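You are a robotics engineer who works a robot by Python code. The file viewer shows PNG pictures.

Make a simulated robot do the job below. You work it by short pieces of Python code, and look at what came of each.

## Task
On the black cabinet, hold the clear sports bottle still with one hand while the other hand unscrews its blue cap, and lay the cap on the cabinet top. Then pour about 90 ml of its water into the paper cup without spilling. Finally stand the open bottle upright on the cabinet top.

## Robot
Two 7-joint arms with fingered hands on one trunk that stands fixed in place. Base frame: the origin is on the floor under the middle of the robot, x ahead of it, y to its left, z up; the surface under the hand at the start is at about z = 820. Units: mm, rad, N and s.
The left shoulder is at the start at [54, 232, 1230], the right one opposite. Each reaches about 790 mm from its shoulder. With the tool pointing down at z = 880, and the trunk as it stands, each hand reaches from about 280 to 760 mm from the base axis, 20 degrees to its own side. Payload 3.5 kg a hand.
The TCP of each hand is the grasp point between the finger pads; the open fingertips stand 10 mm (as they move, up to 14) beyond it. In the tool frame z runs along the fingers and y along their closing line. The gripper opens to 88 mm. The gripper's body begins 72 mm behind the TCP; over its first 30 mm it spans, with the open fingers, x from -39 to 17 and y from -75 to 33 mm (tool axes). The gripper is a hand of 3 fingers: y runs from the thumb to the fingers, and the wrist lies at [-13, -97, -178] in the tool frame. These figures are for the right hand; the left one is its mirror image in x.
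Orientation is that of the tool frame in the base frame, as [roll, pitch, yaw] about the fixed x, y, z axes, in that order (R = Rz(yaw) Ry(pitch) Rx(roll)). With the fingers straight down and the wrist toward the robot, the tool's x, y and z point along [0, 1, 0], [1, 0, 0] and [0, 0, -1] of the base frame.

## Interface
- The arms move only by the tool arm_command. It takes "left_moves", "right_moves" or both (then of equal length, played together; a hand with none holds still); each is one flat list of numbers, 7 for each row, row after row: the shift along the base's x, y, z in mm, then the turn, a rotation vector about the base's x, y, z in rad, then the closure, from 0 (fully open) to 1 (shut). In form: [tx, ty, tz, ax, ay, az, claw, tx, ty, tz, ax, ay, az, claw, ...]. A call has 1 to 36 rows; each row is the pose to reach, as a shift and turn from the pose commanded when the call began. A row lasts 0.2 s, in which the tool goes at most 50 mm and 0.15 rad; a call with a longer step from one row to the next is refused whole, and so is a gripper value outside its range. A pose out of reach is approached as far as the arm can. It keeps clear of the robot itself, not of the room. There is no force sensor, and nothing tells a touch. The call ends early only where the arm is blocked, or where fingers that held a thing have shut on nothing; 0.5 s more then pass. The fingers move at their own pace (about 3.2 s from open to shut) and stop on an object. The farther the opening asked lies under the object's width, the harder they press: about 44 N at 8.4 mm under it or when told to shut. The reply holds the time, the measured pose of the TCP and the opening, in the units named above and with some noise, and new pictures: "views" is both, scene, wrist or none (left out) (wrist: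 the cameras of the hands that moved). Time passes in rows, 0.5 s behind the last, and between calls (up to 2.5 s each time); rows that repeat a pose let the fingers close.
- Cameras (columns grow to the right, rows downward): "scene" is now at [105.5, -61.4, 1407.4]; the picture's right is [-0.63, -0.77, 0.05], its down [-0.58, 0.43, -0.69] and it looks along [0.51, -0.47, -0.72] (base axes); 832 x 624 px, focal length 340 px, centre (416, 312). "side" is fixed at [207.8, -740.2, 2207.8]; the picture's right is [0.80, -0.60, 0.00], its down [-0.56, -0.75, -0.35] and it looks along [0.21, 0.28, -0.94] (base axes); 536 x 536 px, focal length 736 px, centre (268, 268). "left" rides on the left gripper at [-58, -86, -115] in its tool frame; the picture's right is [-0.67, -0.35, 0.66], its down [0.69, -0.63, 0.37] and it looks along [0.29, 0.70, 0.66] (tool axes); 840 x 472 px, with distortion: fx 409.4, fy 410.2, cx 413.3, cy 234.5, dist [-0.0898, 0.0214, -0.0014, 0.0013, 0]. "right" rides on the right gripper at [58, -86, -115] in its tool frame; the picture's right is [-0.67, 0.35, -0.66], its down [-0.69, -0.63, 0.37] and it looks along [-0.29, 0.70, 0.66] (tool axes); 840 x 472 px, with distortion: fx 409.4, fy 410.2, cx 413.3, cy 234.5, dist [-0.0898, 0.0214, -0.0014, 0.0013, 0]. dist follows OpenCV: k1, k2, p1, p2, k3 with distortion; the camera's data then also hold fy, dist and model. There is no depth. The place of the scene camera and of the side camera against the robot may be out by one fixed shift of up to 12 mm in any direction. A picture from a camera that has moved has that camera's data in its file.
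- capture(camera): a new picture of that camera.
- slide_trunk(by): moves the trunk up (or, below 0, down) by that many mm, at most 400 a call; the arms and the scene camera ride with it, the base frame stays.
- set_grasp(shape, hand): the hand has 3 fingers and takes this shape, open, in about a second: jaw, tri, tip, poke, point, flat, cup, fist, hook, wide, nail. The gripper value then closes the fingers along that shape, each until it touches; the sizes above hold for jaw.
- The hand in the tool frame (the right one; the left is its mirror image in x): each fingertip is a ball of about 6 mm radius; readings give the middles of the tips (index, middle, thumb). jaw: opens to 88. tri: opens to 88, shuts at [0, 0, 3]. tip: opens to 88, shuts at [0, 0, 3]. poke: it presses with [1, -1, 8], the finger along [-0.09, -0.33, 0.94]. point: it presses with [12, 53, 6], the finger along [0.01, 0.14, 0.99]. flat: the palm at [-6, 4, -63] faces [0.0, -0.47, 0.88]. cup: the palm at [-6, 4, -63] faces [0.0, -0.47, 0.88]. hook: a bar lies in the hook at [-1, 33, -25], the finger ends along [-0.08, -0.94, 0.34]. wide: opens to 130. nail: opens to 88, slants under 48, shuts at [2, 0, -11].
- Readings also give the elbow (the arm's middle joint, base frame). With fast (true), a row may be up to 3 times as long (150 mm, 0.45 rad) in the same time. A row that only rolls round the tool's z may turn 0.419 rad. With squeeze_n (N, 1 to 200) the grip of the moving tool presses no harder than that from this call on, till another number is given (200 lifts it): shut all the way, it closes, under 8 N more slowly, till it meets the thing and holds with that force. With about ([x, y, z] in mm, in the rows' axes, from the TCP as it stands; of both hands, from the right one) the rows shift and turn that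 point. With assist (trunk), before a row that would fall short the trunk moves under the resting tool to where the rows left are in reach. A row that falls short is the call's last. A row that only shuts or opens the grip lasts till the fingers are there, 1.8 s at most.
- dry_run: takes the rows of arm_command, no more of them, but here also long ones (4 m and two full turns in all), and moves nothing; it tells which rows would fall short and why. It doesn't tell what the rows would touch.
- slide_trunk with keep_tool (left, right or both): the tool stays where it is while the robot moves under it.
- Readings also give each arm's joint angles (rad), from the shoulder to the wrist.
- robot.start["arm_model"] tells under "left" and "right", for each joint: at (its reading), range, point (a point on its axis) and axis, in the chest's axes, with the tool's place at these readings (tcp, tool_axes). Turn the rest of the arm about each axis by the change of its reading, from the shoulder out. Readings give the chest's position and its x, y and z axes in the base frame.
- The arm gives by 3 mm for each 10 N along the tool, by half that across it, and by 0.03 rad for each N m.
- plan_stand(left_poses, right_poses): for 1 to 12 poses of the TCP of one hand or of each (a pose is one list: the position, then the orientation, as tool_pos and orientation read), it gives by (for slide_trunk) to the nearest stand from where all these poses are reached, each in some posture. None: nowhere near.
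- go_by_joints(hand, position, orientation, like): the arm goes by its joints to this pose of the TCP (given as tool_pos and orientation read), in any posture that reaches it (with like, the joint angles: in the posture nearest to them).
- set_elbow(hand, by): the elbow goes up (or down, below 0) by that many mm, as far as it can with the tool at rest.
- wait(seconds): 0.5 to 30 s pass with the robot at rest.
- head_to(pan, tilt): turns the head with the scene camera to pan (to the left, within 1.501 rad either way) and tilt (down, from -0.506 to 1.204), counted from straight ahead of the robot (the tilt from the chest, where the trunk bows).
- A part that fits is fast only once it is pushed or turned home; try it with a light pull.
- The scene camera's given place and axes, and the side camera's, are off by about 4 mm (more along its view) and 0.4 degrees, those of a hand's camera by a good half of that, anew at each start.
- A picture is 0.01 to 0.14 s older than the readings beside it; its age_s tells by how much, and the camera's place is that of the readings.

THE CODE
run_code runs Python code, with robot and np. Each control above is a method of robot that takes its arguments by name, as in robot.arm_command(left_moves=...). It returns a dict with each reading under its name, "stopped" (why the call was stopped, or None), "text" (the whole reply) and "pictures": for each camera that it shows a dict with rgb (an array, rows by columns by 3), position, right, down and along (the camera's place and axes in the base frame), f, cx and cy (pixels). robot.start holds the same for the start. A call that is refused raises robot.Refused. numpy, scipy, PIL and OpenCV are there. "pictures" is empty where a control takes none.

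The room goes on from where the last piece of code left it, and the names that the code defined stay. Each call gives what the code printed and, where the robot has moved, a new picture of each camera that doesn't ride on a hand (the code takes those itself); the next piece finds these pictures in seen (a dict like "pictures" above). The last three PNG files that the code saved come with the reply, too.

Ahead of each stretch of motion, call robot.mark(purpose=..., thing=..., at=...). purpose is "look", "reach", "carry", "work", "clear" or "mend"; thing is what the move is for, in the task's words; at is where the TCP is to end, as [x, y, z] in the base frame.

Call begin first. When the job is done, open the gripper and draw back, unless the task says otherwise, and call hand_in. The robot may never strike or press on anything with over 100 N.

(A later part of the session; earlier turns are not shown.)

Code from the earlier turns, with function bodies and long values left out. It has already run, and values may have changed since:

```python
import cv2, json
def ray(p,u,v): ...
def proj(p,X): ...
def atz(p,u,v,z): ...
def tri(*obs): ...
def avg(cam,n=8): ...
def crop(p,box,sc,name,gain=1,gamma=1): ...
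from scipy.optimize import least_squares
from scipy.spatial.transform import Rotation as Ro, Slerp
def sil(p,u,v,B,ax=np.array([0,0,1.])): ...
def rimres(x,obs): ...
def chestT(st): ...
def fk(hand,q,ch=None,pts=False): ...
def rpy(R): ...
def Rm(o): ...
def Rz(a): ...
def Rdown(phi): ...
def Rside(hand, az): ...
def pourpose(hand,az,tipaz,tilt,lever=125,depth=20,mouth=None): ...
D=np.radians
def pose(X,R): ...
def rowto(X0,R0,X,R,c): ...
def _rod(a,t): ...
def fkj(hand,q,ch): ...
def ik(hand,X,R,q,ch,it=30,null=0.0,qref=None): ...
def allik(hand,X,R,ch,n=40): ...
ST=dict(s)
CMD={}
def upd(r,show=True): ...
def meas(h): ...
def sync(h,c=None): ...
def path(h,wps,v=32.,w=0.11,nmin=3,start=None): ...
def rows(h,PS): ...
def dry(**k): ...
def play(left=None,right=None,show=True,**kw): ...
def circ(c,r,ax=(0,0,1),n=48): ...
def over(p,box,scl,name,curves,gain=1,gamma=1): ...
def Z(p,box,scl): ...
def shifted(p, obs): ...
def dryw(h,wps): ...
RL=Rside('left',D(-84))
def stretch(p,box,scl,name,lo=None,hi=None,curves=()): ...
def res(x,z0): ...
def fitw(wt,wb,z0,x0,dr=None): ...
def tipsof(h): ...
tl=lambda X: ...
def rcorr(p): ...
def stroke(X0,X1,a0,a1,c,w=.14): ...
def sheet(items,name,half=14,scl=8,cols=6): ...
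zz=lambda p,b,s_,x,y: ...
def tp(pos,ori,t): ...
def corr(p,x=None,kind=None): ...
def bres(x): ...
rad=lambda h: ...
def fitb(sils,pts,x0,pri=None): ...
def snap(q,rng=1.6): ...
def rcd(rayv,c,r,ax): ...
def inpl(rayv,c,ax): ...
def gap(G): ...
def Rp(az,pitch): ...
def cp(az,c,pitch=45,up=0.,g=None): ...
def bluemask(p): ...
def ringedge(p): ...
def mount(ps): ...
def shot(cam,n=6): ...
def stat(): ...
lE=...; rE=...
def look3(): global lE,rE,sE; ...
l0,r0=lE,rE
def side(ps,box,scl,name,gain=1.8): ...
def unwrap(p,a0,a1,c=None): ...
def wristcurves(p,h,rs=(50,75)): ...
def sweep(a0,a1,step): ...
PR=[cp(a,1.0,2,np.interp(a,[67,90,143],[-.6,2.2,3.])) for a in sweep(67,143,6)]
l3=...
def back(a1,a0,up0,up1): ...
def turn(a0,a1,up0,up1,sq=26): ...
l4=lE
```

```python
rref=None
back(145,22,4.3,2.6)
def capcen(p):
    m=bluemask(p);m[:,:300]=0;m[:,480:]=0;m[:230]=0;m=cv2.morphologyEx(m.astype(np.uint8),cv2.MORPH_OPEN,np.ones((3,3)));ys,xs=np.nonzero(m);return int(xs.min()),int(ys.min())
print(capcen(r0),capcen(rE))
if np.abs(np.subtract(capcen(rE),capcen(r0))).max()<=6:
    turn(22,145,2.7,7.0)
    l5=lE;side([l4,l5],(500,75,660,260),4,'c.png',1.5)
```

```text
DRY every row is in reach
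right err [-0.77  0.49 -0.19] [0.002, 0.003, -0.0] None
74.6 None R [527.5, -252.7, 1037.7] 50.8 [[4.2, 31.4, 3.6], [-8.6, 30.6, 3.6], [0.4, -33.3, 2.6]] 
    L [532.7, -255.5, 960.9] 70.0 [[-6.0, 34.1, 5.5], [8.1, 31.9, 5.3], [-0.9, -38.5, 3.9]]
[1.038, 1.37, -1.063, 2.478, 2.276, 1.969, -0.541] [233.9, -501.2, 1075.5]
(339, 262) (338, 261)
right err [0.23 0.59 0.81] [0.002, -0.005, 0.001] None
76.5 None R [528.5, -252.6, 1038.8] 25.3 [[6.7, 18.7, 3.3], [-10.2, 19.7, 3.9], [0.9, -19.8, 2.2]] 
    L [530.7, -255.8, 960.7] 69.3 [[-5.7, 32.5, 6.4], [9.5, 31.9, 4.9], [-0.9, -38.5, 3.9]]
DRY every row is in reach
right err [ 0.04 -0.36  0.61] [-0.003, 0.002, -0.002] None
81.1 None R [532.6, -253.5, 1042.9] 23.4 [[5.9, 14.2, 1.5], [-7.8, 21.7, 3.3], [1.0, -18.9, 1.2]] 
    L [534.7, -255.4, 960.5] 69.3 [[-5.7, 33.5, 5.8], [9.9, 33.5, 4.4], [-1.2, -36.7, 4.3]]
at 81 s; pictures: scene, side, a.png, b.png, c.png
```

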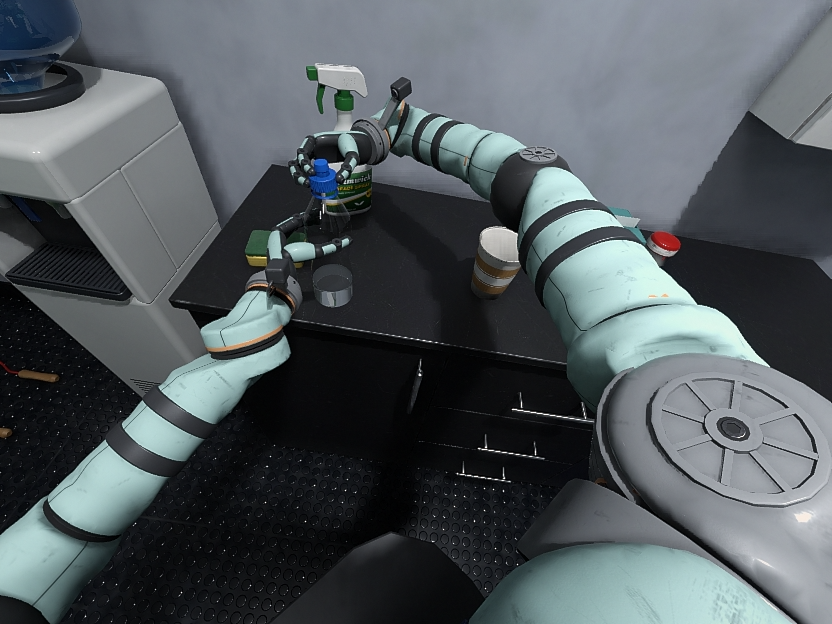

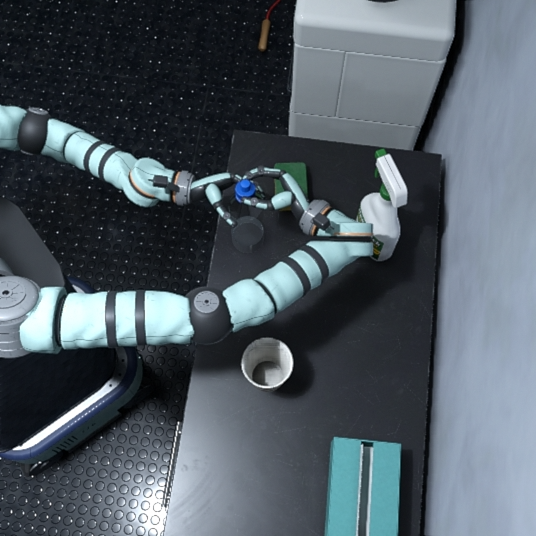

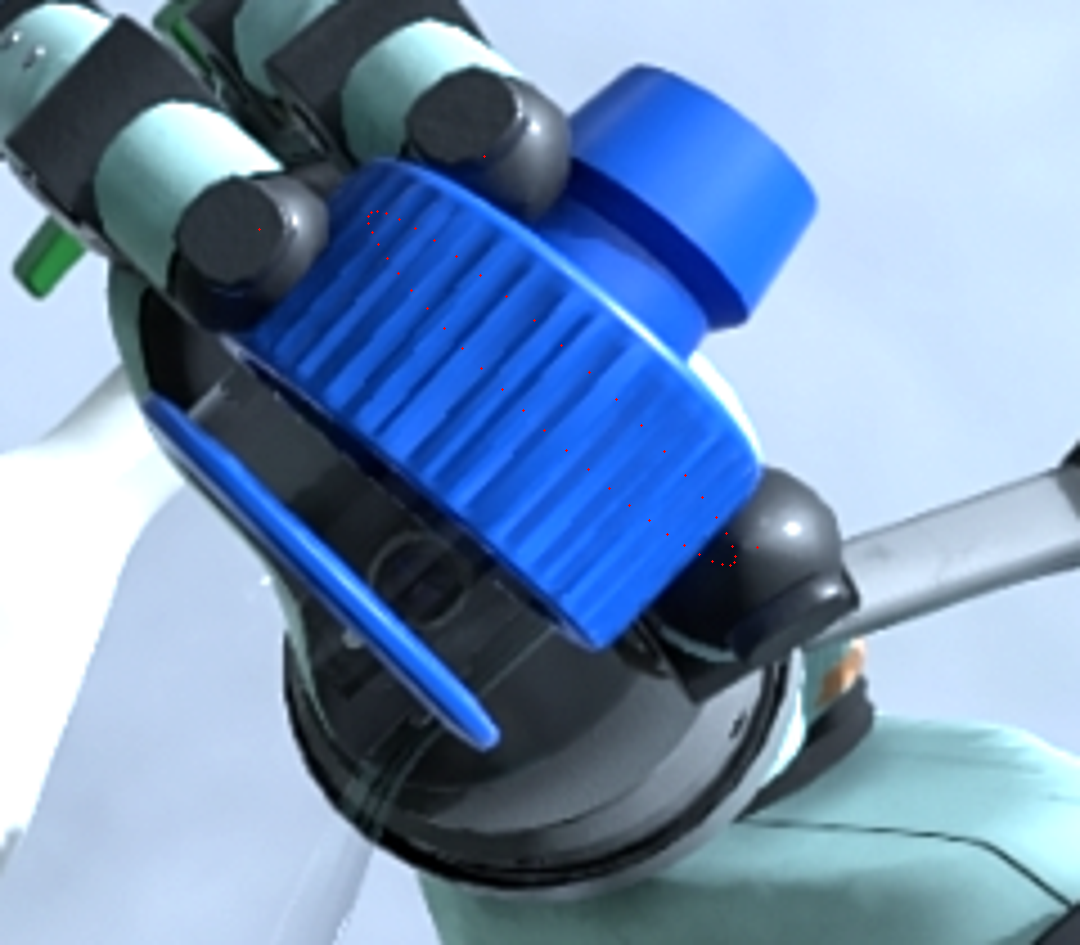

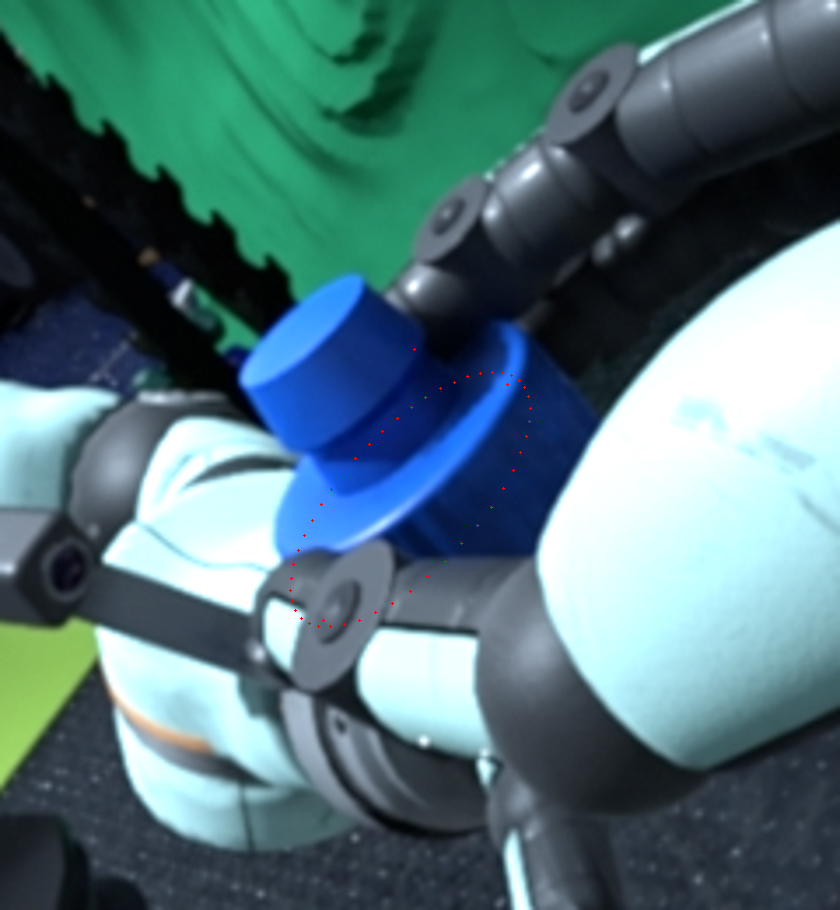

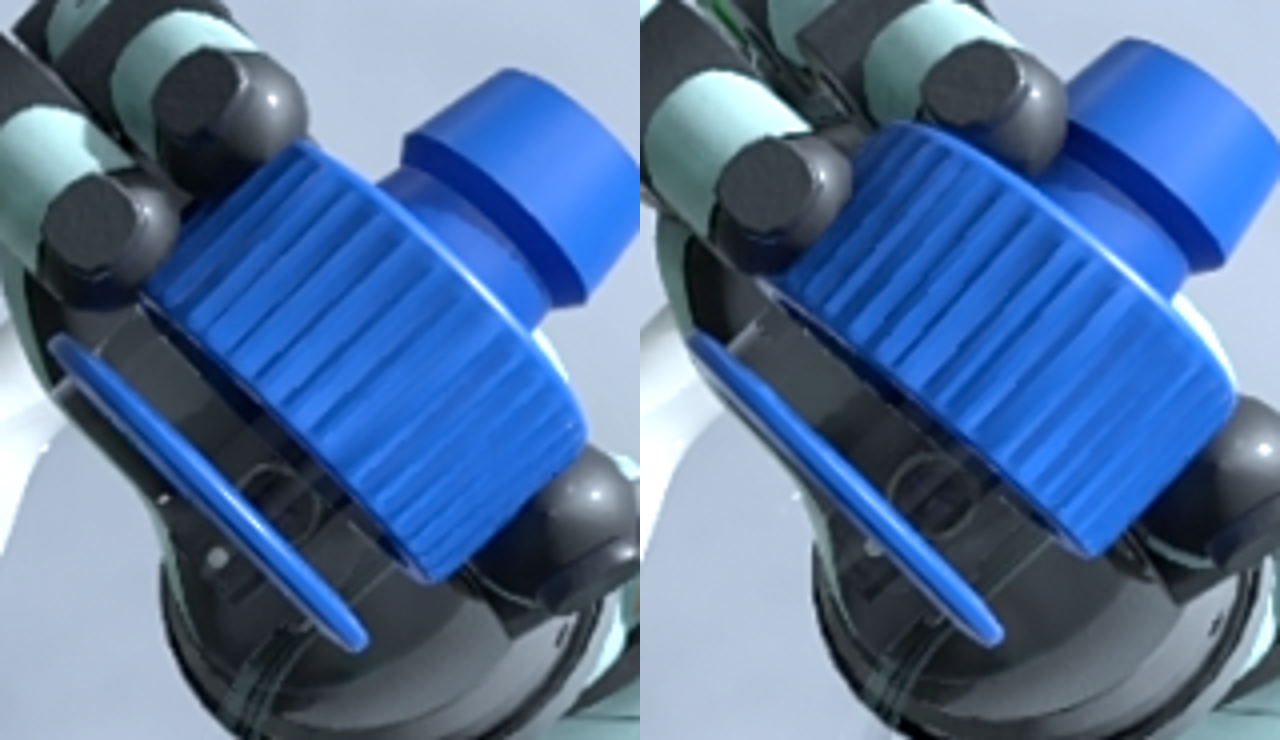

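```python
robot.mark(purpose='carry',thing='blue cap',at=[533,-253,1070])
r=play(right=[cp(145,1.0,2,u) for u in(9,12,15)],show=False);stat()
l6=shot('left',4)
def ringlow(p):
    m=bluemask(p);m[:,:480]=0;m=cv2.morphologyEx(m.astype(np.uint8),cv2.MORPH_OPEN,np.ones((2,2)));ys,xs=np.nonzero(m);return int(ys.max()),int(ys.min())
print(ringlow(l5),ringlow(l6))
if ringlow(l5)[1]-ringlow(l6)[1]>12 and abs(ringlow(l5)[0]-ringlow(l6)[0])<4:
    r=play(right=[cp(145,1.0,2,u) for u in(19,26,34,40)],show=False);stat()
l7=shot('left',10);r7=shot('right',5)
stretch(l7,(440,0,760,280),3.5,'a.png',0,170,[tipsof('right')]);stretch(r7,(280,180,520,440),3.5,'b.png',0,170)
```

```text
right err [-0.36 -0.36 -1.99] [-0.008, -0.001, -0.0] None
82.2 None R [532.2, -253.5, 1048.3] 23.5 [[5.4, 14.4, 2.2], [-9.1, 20.9, 3.1], [1.1, -18.2, 2.0]] 
    L [534.2, -255.6, 960.5] 69.3 [[-5.7, 33.5, 5.8], [9.9, 33.5, 4.4], [-1.2, -36.7, 4.3]]
(235, 86) (237, 69)
right err [-0.26  0.64  1.21] [0.004, -0.005, 0.002] None
84.0 None R [532.3, -252.5, 1076.5] 25.0 [[5.2, 14.9, 1.5], [-9.1, 20.9, 3.1], [0.9, -17.3, 1.7]] 
    L [533.1, -254.9, 961.0] 69.3 [[-5.7, 33.5, 5.8], [7.8, 33.0, 4.8], [-0.9, -37.8, 3.9]]
at 84 s; pictures: scene, side, a.png, b.png
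```

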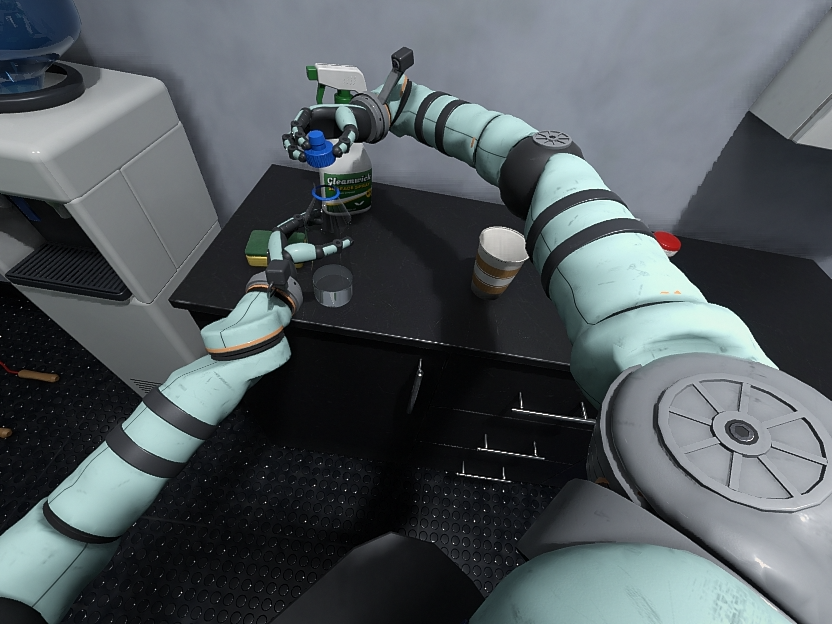

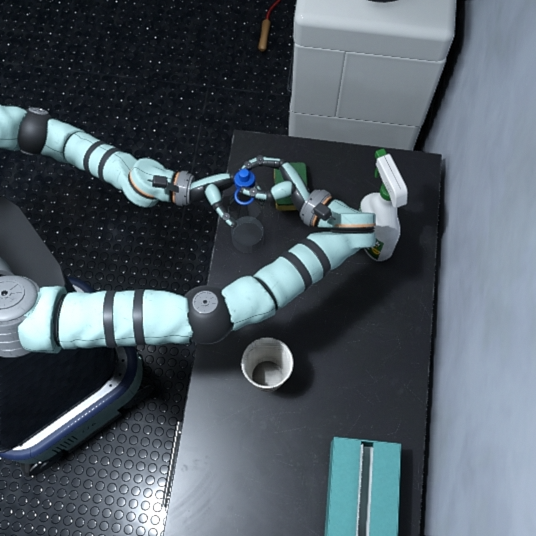

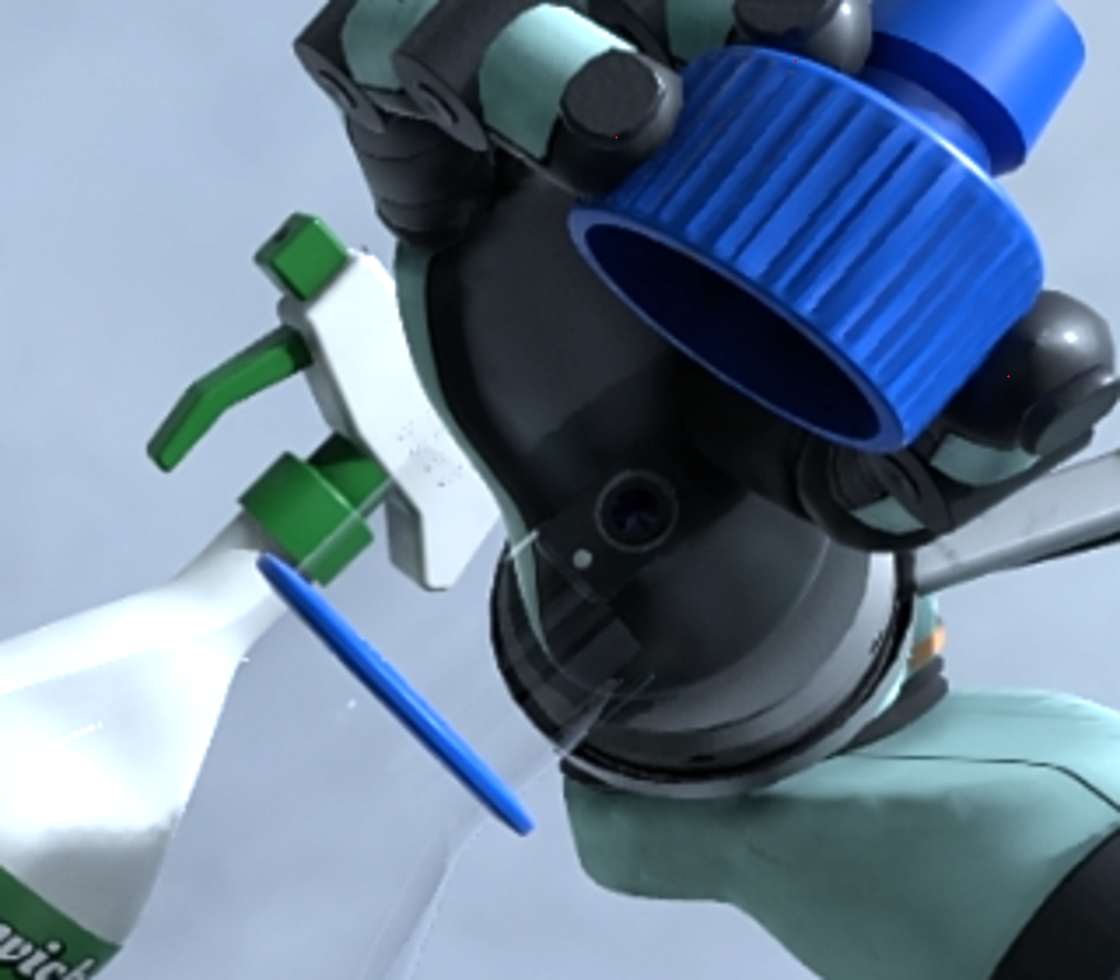

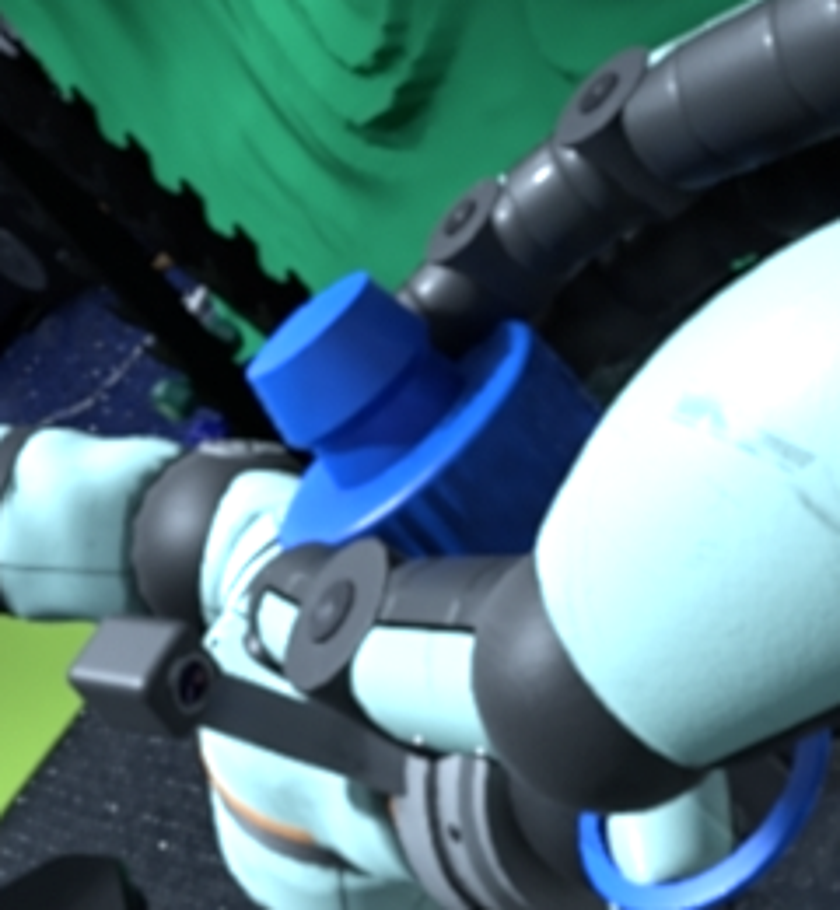

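```python
a=Z(l7,(440,0),3.5);b=Z(r7,(280,180),3.5)
rim=[a(*q) for q in[(570,220),(600,208),(680,235),(780,300),(860,370),(905,430),(880,452),(800,432),(700,375),(620,302)]]
RS=[ray(*q) for q in rim];ob,db=ray(*b(308,323));oa,da=ray(*a(1020,5))
def res(x):
    ax=np.array([x[3],x[4],np.sqrt(1-x[3]**2-x[4]**2)]);return np.r_[[rcd(q,x[:3],16.9,ax) for q in RS],.3*np.cross(x[:3]+32.5*ax-ob,db)]
f=least_squares(res,[530,-252,1064,0,.1],diff_step=1e-6,x_scale=[1,1,1,.02,.02]);cax=np.array([*f.x[3:],np.sqrt(1-f.x[3]**2-f.x[4]**2)])
Xr,Rr_=meas('right');capo=Rr_.T@(f.x[:3]-Xr);capa=Rr_.T@cax;print(f.x,f.fun,capo,capa)
Bb=np.array([530,-253,820.])
for q in[(262,558),(532,830),(653,675),(555,755),(537,532),(385,490)]: print(np.round(sil(*a(*q),Bb),1),end=' ')
ch=chestT(ST);print()
for az in(-10,10,30):
    R=Rp(az,22);print(az,(np.array([440,-350,836])+R@[-13,-97,-178]).round())
    for o in allik('right',[440,-350,836.],R,ch,20):
        if o[0][5]>0: print('    ',o[0],o[1].round())
    print(dryw('right',[(np.array([515,-330,1076.]),Rp(95,8),1),(np.array([470,-355,1000.]),Rp(35,18),1),(np.array([440,-350,836.]),R,1)]))
l7=shot('left',24);stretch(l7,(490,110,650,260),7,'a.png',20,150)
```

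```text
[ 532.83 -250.45 1063.7     0.05    0.11] [ 0.04  0.1   0.06  0.18  0.17  0.25  0.24  0.05  0.25  0.2  -0.25 -0.07  0.02] [-12.77   1.91   1.22] [ 0.99  0.13 -0.02]
[-18.5 202.4] [ 16.4 202.4] [ 13.3 219.1] [ 12.8 208.4] [ -2.8 221. ] [-15.  214.4] 
-10 [ 290. -225.  891.]
     [-0.06  0.07 -0.13  2.28  1.75  1.46 -1.29] [  21. -259.  797.]
     [ 0.14  0.72 -0.52  2.29  1.64  2.22 -1.19] [  92. -428.  857.]
     [ 0.52  1.08 -1.    2.31  1.53  2.79 -1.18] [ 181. -483.  946.]
every row is in reach
10 [ 256. -284.  891.]
     [-0.2   0.21  0.01  2.36  2.32  1.07 -1.36] [ -21. -303.  813.]
     [ 0.49  1.37 -1.12  2.39  2.03  2.01 -0.5 ] [ 156. -522. 1017.]
     [ 1.35  1.34 -2.14  2.39  2.04  2.28 -0.2 ] [ 260. -488. 1094.]
every row is in reach
30 [ 244. -351.  891.]
     [-0.28  0.97 -0.12  2.31  2.47  0.88 -0.7 ] [  -7. -487.  936.]
     [ 1.61 -0.24  2.57  2.33  2.79  2.19  1.73] [ 345. -104. 1004.]
     [ 0.7   1.63 -1.47  2.35  2.05  1.46 -0.01] [ 152. -534. 1095.]
     [ 1.31  1.57 -2.19  2.34  1.97  1.63  0.1 ] [ 201. -518. 1124.]
every row is in reach
at 84 s; pictures: scene, side, a.png
```

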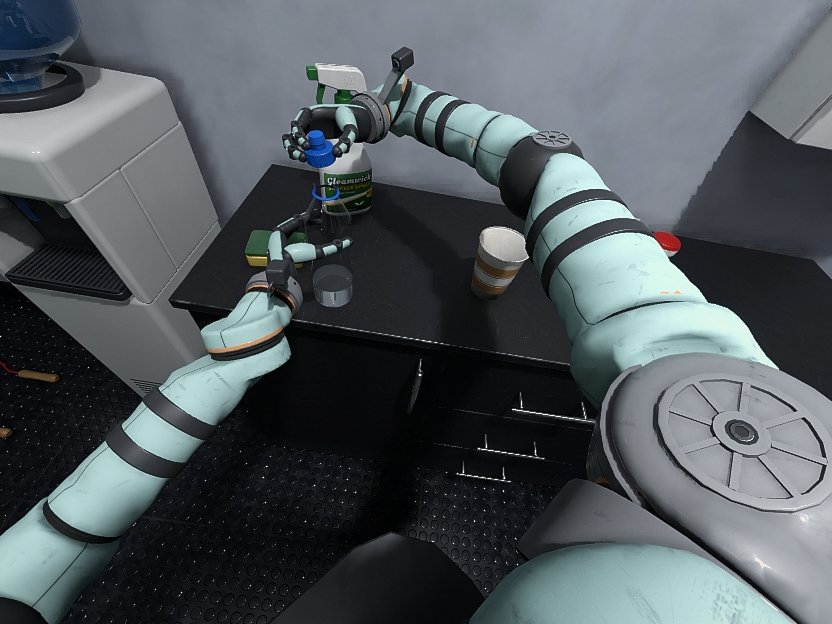

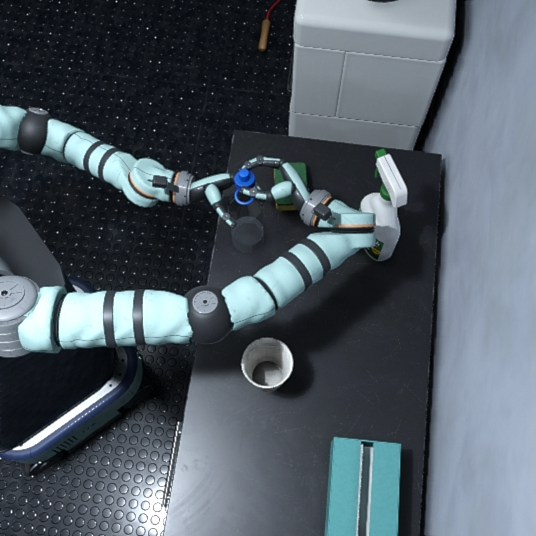

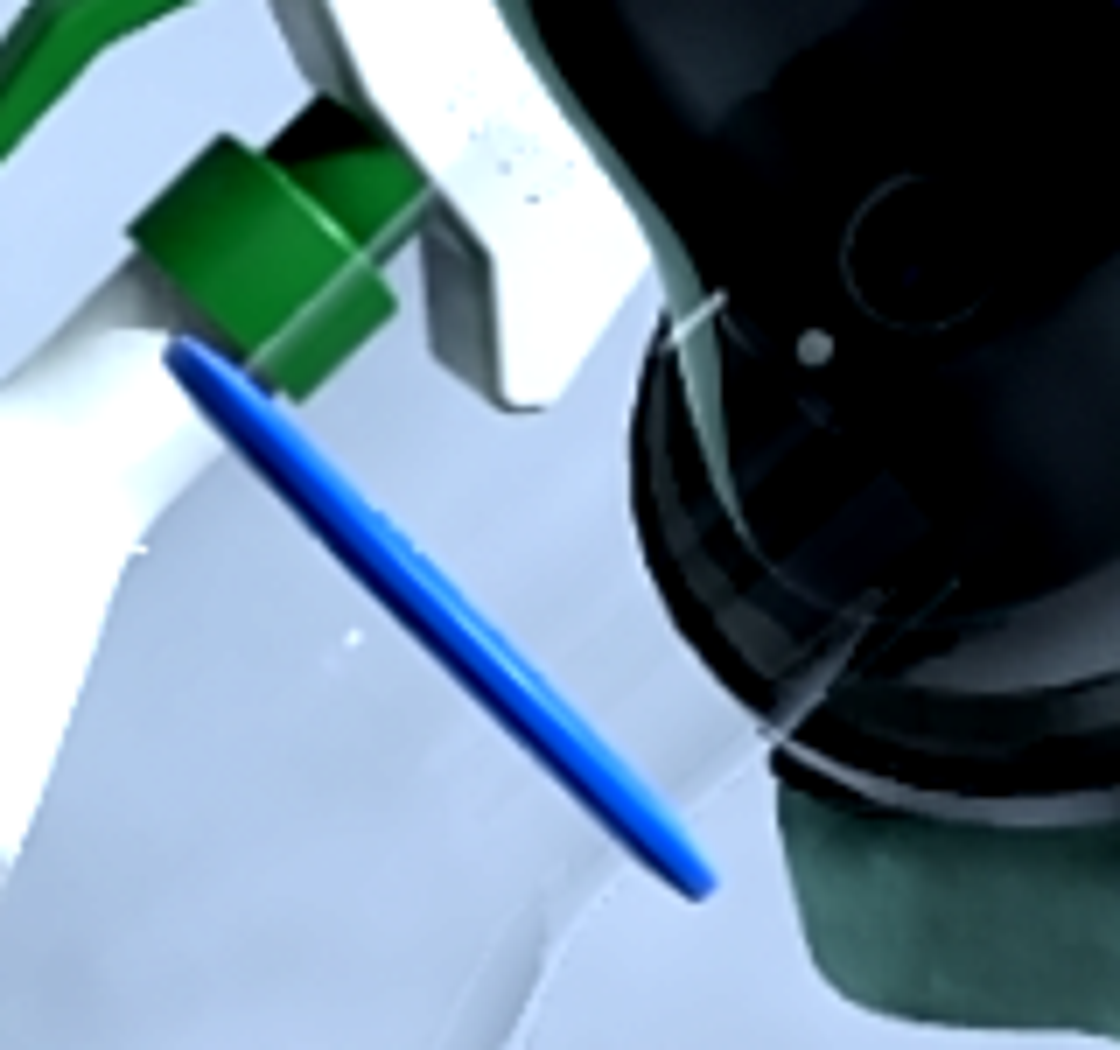

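```python
RC=Rp(0,22);XC=np.array([442,-352,838.])
PR=path('right',[([518,-325,1080.],Rp(95,8),1),([468,-355,1000.],Rp(30,18),1),(XC+[0,0,22],RC,1)],v=30,w=.125)+[(XC+[0,0,z],RC,1.) for z in(13,6,2,0)]
print(len(PR))
if dry(right=PR):
    robot.mark(purpose='carry',thing='blue cap',at=XC.tolist())
    r=play(right=PR)
    r8=shot('right',6);s8=shot('scene',6)
    stretch(r8,(0,0,620,472),1.9,'a.png',0,170);stretch(s8,(300,200,540,400),4.5,'b.png',0,170)
```

```text
27
DRY right hand would fall short: row 19, 22, 23, 24, 25, 26, 27 (row 19: joint 2, 4 at its end (1 is at the shoulder); short by 25.0 mm and 0.105 rad; another posture of the arm reaches the last pose; with assist the robot looks for a place from which the rows are in reach)
at 84 s; pictures: scene, side
```

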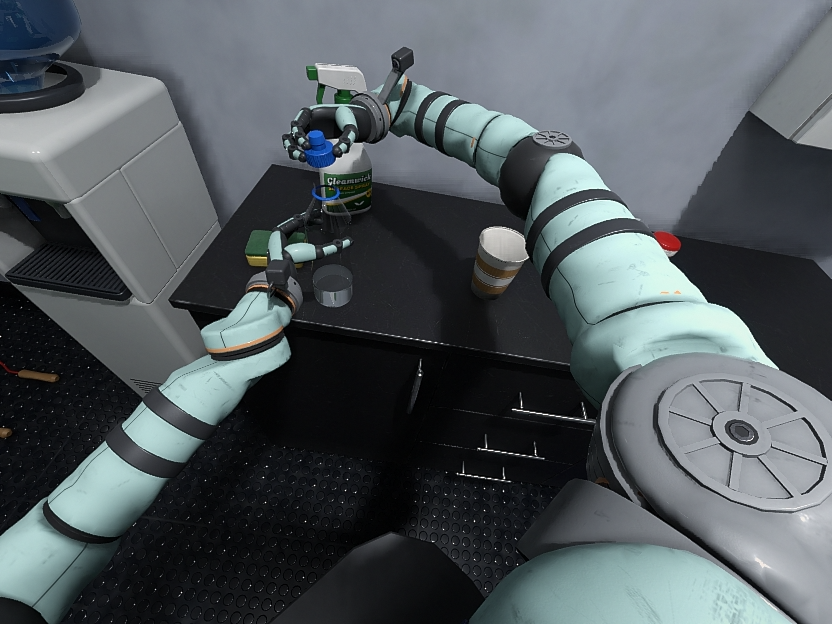

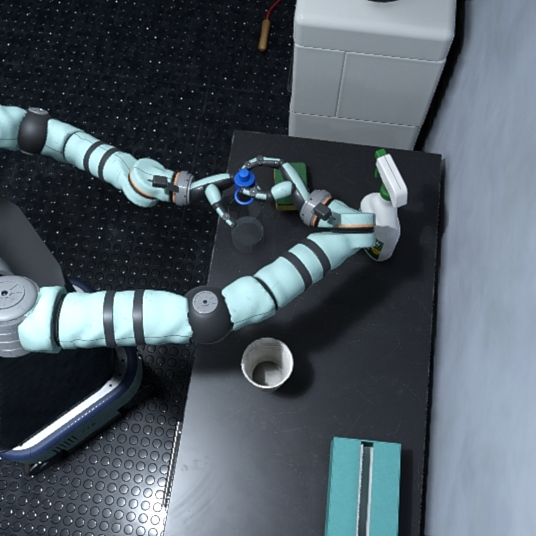

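```python
CUP=np.array([391.3,-502,931.7])
def dcup(X):
    r_=max(0,np.linalg.norm(X[:2]-CUP[:2])-46);return np.hypot(r_,max(0,X[2]-CUP[2]))
def simarm(h,PS,q=None,ch=None,every=3,null=.04):
    q=np.array(ST[h+'_joint angles']) if q is None else q;ch=ch or chestT(ST)
    for i,(X,R,c) in enumerate(PS):
        q,e,PP=ik(h,X,R,q,ch,16,null=null)
        cl=min(dcup(PP[5])-53,min(dcup(PP[3]+(PP[5]-PP[3])*t)-42 for t in np.linspace(0,1,8)),dcup(X+R@[-13,-55,-122])-36,dcup(X+R@[-5,25,-70])-22)
        if i%every==0 or i==len(PS)-1: print(i,X.round(),q,round(e,3),'elb',PP[3].round(),'wr',PP[5].round(),'cup',round(cl))
    return q
PR=path('right',[([532,-315,1078.],Rp(92,2),1),([512,-358,995.],Rp(32,6),1),(XC+[0,0,22],RC,1)],v=30,w=.125)+[(XC+[0,0,z],RC,1.) for z in(13,6,2,0)]
simarm('right',PR)
if dry(right=PR):
    robot.mark(purpose='carry',thing='blue cap',at=XC.tolist())
    r=play(right=PR)
    r8=shot('right',6);s8=shot('scene',6)
    stretch(r8,(0,0,620,472),1.9,'a.png',0,170);stretch(s8,(300,200,540,400),4.5,'b.png',0,170)
```

```text
0 [ 533. -256. 1076.] [ 1.47  1.07 -1.31  0.78 -0.79  2.29  2.16] 0.0 elb [ 331. -422. 1102.] wr [ 616. -446. 1072.] cup 122
3 [ 532. -281. 1077.] [ 1.33  1.36 -1.24  1.16 -0.4   1.7   2.45] 0.0 elb [ 265. -484. 1115.] wr [ 550. -487. 1074.] cup 116
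6 [ 532. -305. 1078.] [ 1.19  1.63 -1.21  1.51 -0.    1.17  2.51] 0.0 elb [ 194. -519. 1142.] wr [ 473. -503. 1075.] cup 94
9 [ 531. -325. 1074.] [ 1.05  1.85 -1.17  1.83  0.55  0.71  2.29] 0.0 elb [ 138. -527. 1175.] wr [ 404. -489. 1073.] cup 89
12 [ 526. -345. 1049.] [ 0.98  1.97 -1.22  2.11  1.6   0.55  1.36] 0.0 elb [ 110. -524. 1197.] wr [ 348. -451. 1053.] cup 70
15 [ 516. -357. 1008.] [ 0.93  1.92 -1.27  2.34  2.25  0.99  0.44] 0.0 elb [ 121. -528. 1182.] wr [ 312. -391. 1017.] cup 64
18 [ 492. -358.  951.] [ 0.91  1.7  -1.3   2.47  2.35  1.65 -0.13] 0.0 elb [ 161. -530. 1131.] wr [ 291. -321.  983.] cup 46
21 [ 448. -353.  871.] [ 0.84  1.39 -1.38  2.45  2.    2.4  -0.62] 0.0 elb [ 206. -512. 1047.] wr [ 272. -260.  927.] cup 54
24 [ 442. -352.  844.] [ 0.8   1.31 -1.38  2.39  1.92  2.47 -0.67] 0.0 elb [ 209. -505. 1024.] wr [ 271. -252.  903.] cup 58
26 [ 442. -352.  838.] [ 0.78  1.3  -1.37  2.37  1.91  2.46 -0.66] 0.0 elb [ 207. -505. 1018.] wr [ 271. -252.  897.] cup 58
DRY every row is in reach
clock: 90.4
left_tool_pos: [533.1, -254.6, 961.2]
left_orientation: [-1.879, 1.561, 2.938]
left_width: 69.4
left_shape: jaw
left_fingertips: [[-5.3, 33.4, 5.3], [6.8, 33.0, 4.0], [-0.9, -37.8, 3.9]]
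left_joint angles: [1.04, 0.016, -0.895, 1.401, -0.227, -0.559, 2.724]
left_elbow: [306.0, 175.1, 904.6]
right_tool_pos: [441.2, -352.1, 838.2]
right_orientation: [-3.14, -1.184, 0.0]
right_width: 24.8
right_shape: jaw
right_fingertips: [[4.4, 14.8, 2.8], [-9.0, 21.2, 2.1], [1.8, -18.3, 1.7]]
right_joint angles: [0.799, 1.304, -1.41, 2.363, 1.934, 2.436, -0.618]
right_elbow: [207.8, -504.3, 1024.6]
right joints allow a turn about the tool's z of: [0.873, -3.665]
trunk travel left (down, up): [-182.0, 273.0]
chest position: [30.4, -0.3, 1101.9]
chest axes: [[0.9805, 0.0002, -0.1967], [0.0, 1.0, 0.001], [0.1967, -0.001, 0.9805]]
head pan, tilt: [-0.689, 0.737]
right err [-0.8 -0.1  0.2] [0.001, 0.003, 0.001] None
at 90 s; pictures: scene, side, a.png, b.png
```

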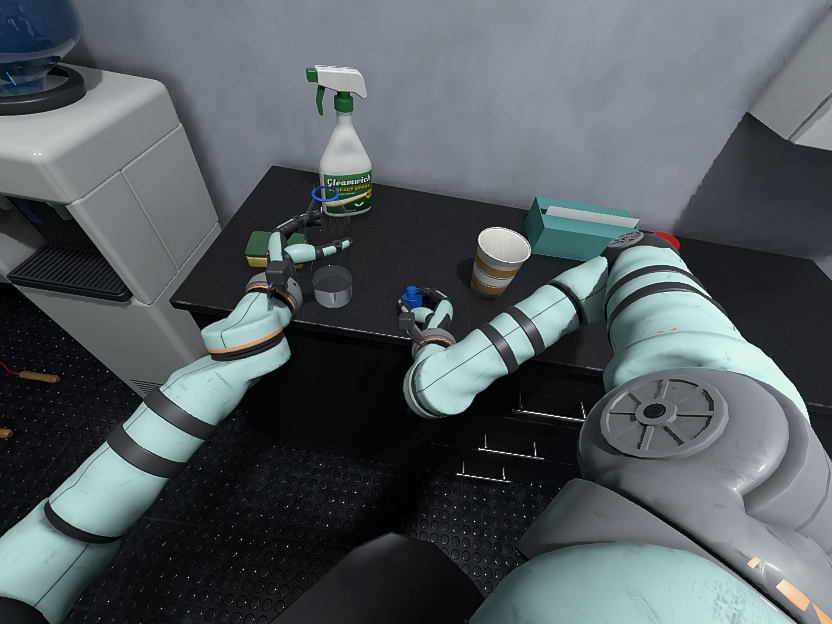

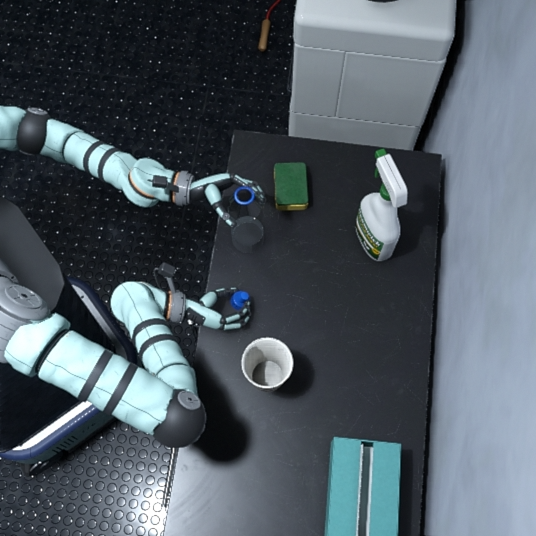

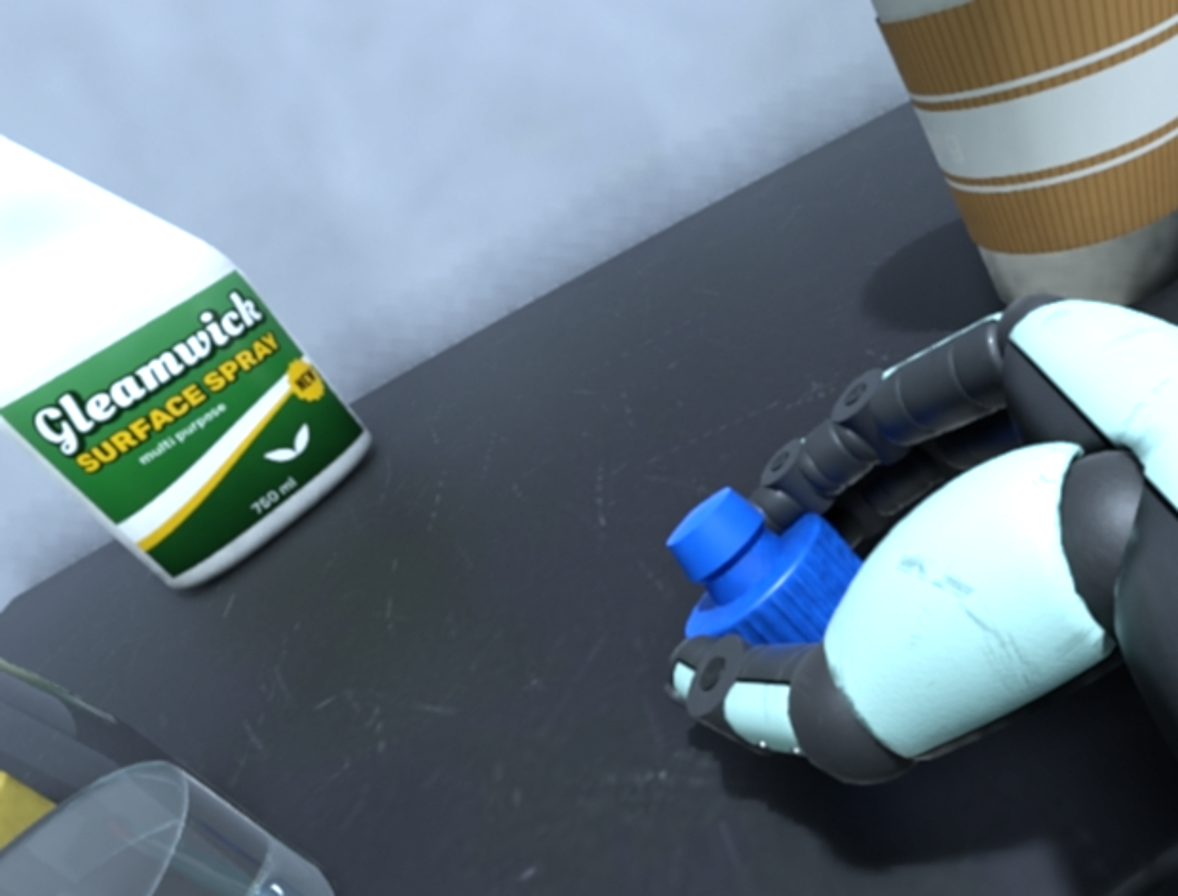

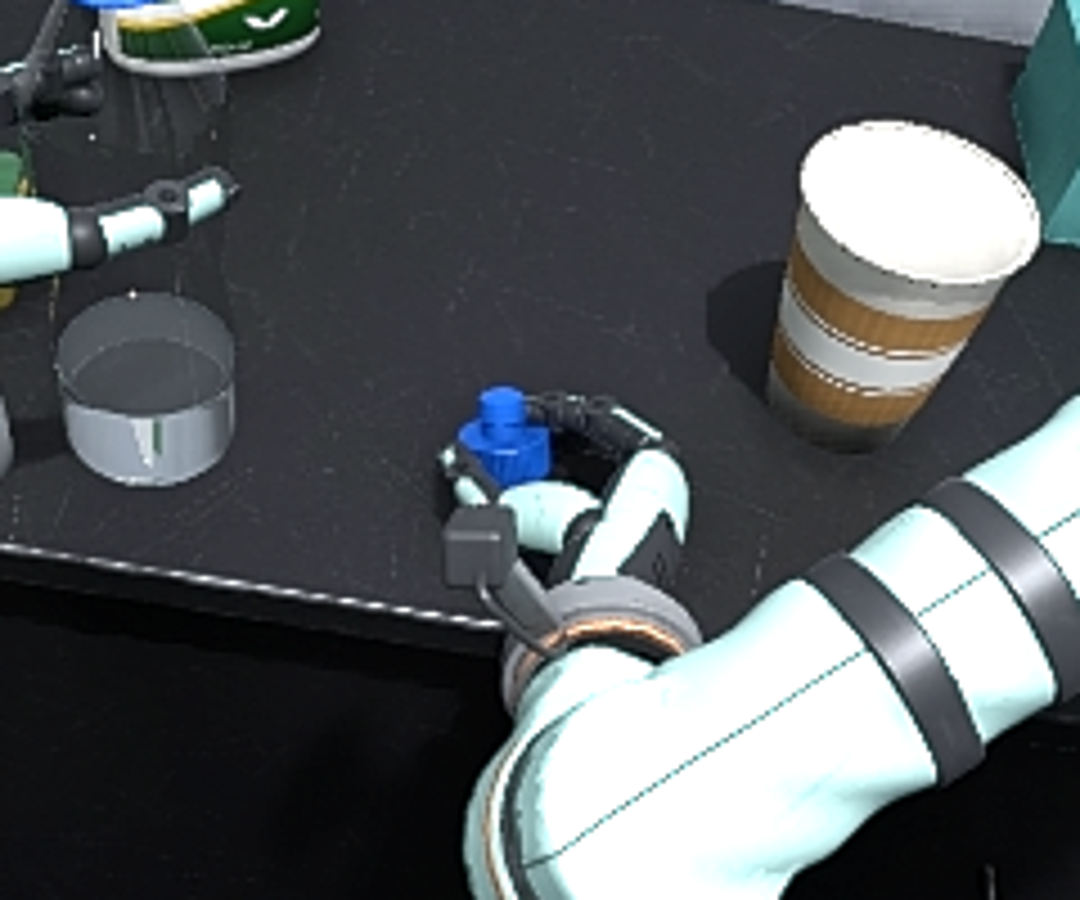

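```python
HM=217.3;RI=lambda h:rad(h)-0.6
hs=np.arange(1.25,HM,.5)
def vol(th,head=0.):
    t=D(th);zl=HM*np.cos(t)-13.6*np.sin(t)+head;r_=RI(hs);d=np.clip((hs*np.cos(t)-zl)/np.sin(t)/r_,-1,1)
    return np.sum(r_**2*(np.arccos(d)-d*np.sqrt(1-d*d)))*.5/1000
print({t:round(float(vol(t)),1) for t in(85,88,89,90,91,92,93,94,95,96,97,98)})
HG=86.;GB=np.array([0,-1.,-8.])   # bottle axis point at height HG in the tool frame
def ppose(th,az,lipz,backoff=12.,c=1.):
    R0=Rside('right',D(az));R=R0@Ro.from_rotvec([0,0,D(th)]).as_matrix();d=R0[:,1]
    lip=CUP-backoff*d+[0,0,lipz]
    return (lip-R@(GB+[HM-HG,14.2,0]),R,c)
def bclear(PS):
    o=[]
    for X,R,c in PS:
        ax=R[:,0];b0=X+R@GB-HG*ax;Q=circ(CUP,46.5)-b0;h=Q@ax;rr=np.linalg.norm(Q-np.outer(h,ax),axis=1)
        o.append((round(np.min(np.hypot(np.maximum(rr-rad(h),0),np.maximum(h-HM,0)))),round(b0[2]-33*np.hypot(ax[0],ax[1])-820)))
    return o
B3=np.array([530.,-253,820]);AZG=8;AZP=-42
RG=Rside('right',D(AZG));XG=B3+[0,0,HG]-RG@GB
P0=path('right',[(XC+[-8,6,55],Rp(3,14),.2),(XG-85*RG[:,2],RG,0),(XG,RG,0)])
P1=path('right',[(XG+[0,-8,22],RG,1),ppose(76,AZP,36),ppose(88,AZP,23),ppose(97,AZP,22)],start=(XG,RG,1),v=14,w=.085)
q=simarm('right',P0,every=4);print(len(P1));q=simarm('right',P1,q=q,null=.08);print(bclear(P1))
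print(dryw('right',P0[1::2]+P1[::2]+[P1[-1]]))
```

```text
{85: 243.3, 88: 169.7, 89: 146.1, 90: 123.3, 91: 101.5, 92: 81.0, 93: 62.1, 94: 45.3, 95: 31.4, 96: 22.3, 97: 17.4, 98: 13.4}
0 [ 441. -352.  840.] [ 0.8   1.31 -1.4   2.37  1.93  2.44 -0.63] 0.0 elb [ 206. -503. 1024.] wr [ 269. -252.  898.] cup 58
4 [ 436. -351.  858.] [ 0.77  1.34 -1.37  2.42  1.87  2.46 -0.65] 0.0 elb [ 198. -508. 1029.] wr [ 260. -255.  908.] cup 58
8 [ 434. -349.  877.] [ 0.73  1.36 -1.32  2.47  1.81  2.47 -0.67] 0.0 elb [ 190. -512. 1033.] wr [ 254. -256.  919.] cup 59
12 [ 435. -339.  896.] [ 0.68  1.35 -1.26  2.49  1.69  2.48 -0.71] 0.0 elb [ 185. -512. 1025.] wr [ 249. -252.  922.] cup 68
16 [ 497. -255.  906.] [ 0.76  1.   -1.2   2.25  1.51  2.44 -0.8 ] 0.0 elb [ 234. -454.  952.] wr [ 304. -181.  896.] cup 78
18 [ 538. -253.  906.] [ 0.86  0.98 -1.22  2.13  1.69  2.32 -0.67] 0.0 elb [ 257. -444.  964.] wr [ 345. -179.  896.] cup 63
27
0 [ 538. -254.  911.] [ 0.85  0.99 -1.2   2.14  1.7   2.31 -0.68] 0.0 elb [ 255. -446.  965.] wr [ 345. -181.  901.] cup 64
3 [ 537. -269.  931.] [ 0.82  1.   -1.09  2.18  1.72  2.35 -0.69] 0.0 elb [ 249. -451.  964.] wr [ 349. -185.  923.] cup 68
6 [ 532. -293.  936.] [ 0.73  0.96 -0.94  2.19  1.7   2.43 -0.63] 0.0 elb [ 237. -448.  946.] wr [ 355. -187.  936.] cup 77
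9 [ 523. -322.  938.] [ 0.63  0.92 -0.76  2.2   1.71  2.46 -0.55] 0.0 elb [ 218. -446.  927.] wr [ 359. -197.  952.] cup 90
12 [ 512. -352.  940.] [ 0.53  0.85 -0.56  2.23  1.75  2.47 -0.48] 0.0 elb [ 199. -440.  907.] wr [ 362. -213.  971.] cup 98
15 [ 502. -378.  941.] [ 0.46  0.75 -0.35  2.24  1.79  2.49 -0.45] 0.0 elb [ 185. -425.  884.] wr [ 366. -231.  993.] cup 85
18 [ 495. -396.  944.] [ 0.45  0.6  -0.15  2.25  1.77  2.52 -0.48] 0.0 elb [ 184. -392.  858.] wr [ 373. -247. 1019.] cup 81
21 [ 493. -401.  950.] [ 0.5   0.38  0.04  2.25  1.71  2.53 -0.56] 0.0 elb [ 198. -335.  836.] wr [ 378. -258. 1046.] cup 87
24 [ 493. -401.  971.] [ 0.53  0.29  0.18  2.32  1.87  2.45 -0.45] 0.0 elb [ 206. -314.  833.] wr [ 362. -276. 1072.] cup 94
26 [ 491. -403.  983.] [ 0.56  0.27  0.24  2.35  1.91  2.45 -0.45] 0.0 elb [ 213. -306.  834.] wr [ 355. -284. 1083.] cup 96
[(206, 5), (205, 15), (202, 22), (193, 22), (183, 22), (173, 23), (161, 23), (148, 24), (136, 25), (125, 27), (113, 28), (101, 31), (89, 33), (76, 36), (64, 40), (53, 44), (43, 49), (35, 54), (27, 60), (22, 66), (18, 73), (15, 81), (14, 93), (15, 107), (17, 123), (19, 135), (21, 142)]
every row is in reach
at 90 s; pictures: scene, side
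```

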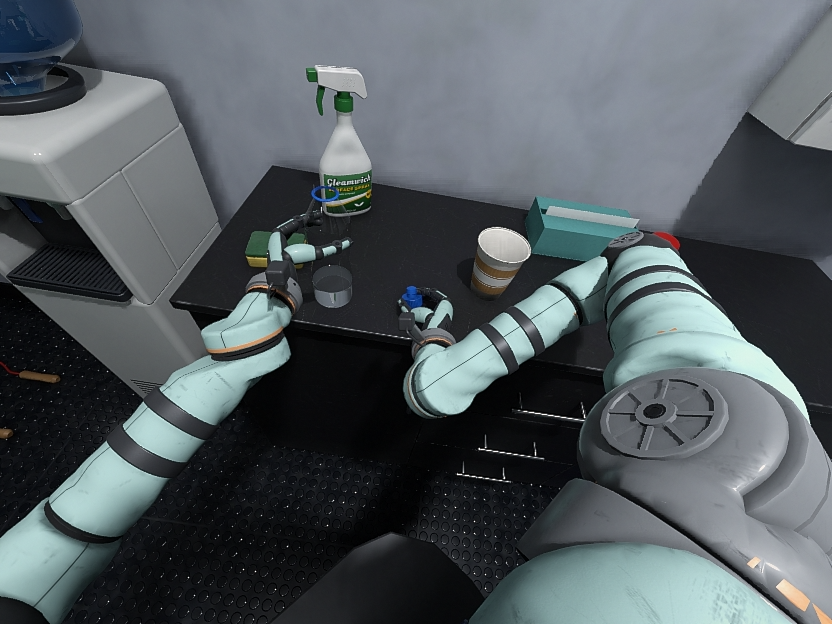

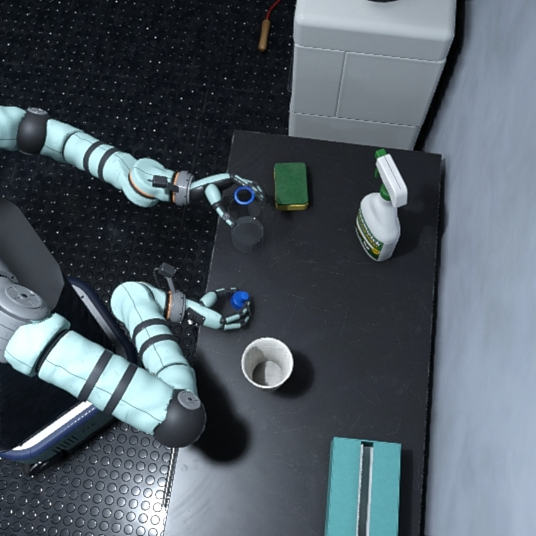

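```python
l8=shot('left',10)
XL0=CMD['left'][0]
XC2=XC+[0,0,-1.5]
P0=path('right',[(XC+[-6,4,58],Rp(3,14),.2),(XG-88*RG[:,2],RG,0)],start=(XC2,RC,.4),v=22)
PR=[(XC2,RC,1.),(XC2,RC,.4)]+P0
PL=[(XL0,RL,1.),(XL0,RL,0.)]+path('left',[(XL0-80*RL[:,2]+[0,0,5],RL,0),(np.array([505,-70,985.]),RL,0)],start=(XL0,RL,0.),nmin=len(P0))
print(len(PL),len(PR))
if dry(left=PL,right=PR):
    robot.mark(purpose='clear',thing='blue cap',at=XC2.tolist())
    play(left=PL[:2],right=PR[:2],show=False)
    robot.mark(purpose='reach',thing='clear sports bottle',at=XG.round().tolist())
    r=play(left=PL[2:],right=PR[2:])
    r9=shot('right',14);s9=shot('scene',12);l9=shot('left',14);d9=shot('side',12)
    stretch(r9,(0,0,620,472),1.9,'a.png',0,170);stretch(s9,(280,160,540,340),4.5,'b.png',0,170);stretch(l9,(330,160,840,472),2.3,'c.png',0,170)
```

```text
11 11
DRY every row is in reach
left err [ 0.4  -1.87 -1.8 ] [0.003, 0.005, -0.0] None
right err [-0.7  0.7 -0.1] [-0.001, 0.003, 0.002] None
clock: 94.1
left_tool_pos: [505.2, -70.7, 982.2]
left_orientation: [-1.86, 1.565, 2.959]
left_width: 86.1
left_shape: jaw
left_fingertips: [[-5.0, 49.0, 1.9], [9.1, 50.5, 2.6], [-0.3, -49.5, 0.6]]
left_joint angles: [0.803, 0.548, -0.782, 2.035, 0.15, -0.628, 2.541]
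left_elbow: [272.9, 347.6, 888.8]
right_tool_pos: [451.3, -265.5, 906.6]
right_orientation: [2.053, -1.568, 1.225]
right_width: 80.0
right_shape: jaw
right_fingertips: [[5.1, 50.3, 1.9], [-10.0, 49.2, 3.0], [0.4, -50.6, 0.4]]
right_joint angles: [0.569, 1.021, -1.133, 2.375, 1.349, 2.454, -0.89]
right_elbow: [188.7, -466.0, 936.7]
left joints allow a turn about the tool's z of: [5.585, -1.047]
right joints allow a turn about the tool's z of: [0.524, -3.665]
trunk travel left (down, up): [-182.0, 273.0]
chest position: [33.2, -0.6, 1102.9]
chest axes: [[0.9801, 0.0, -0.1983], [0.0001, 1.0, 0.0005], [0.1983, -0.0005, 0.9801]]
head pan, tilt: [-0.689, 0.737]
left err [ 0.2 -0.7 -2.8] [0.001, 0.006, 0.002] None
right err [ 0.38 -0.38  0.6 ] [-0.003, 0.001, -0.003] None
at 104 s; pictures: scene, side, a.png, b.png, c.png
```

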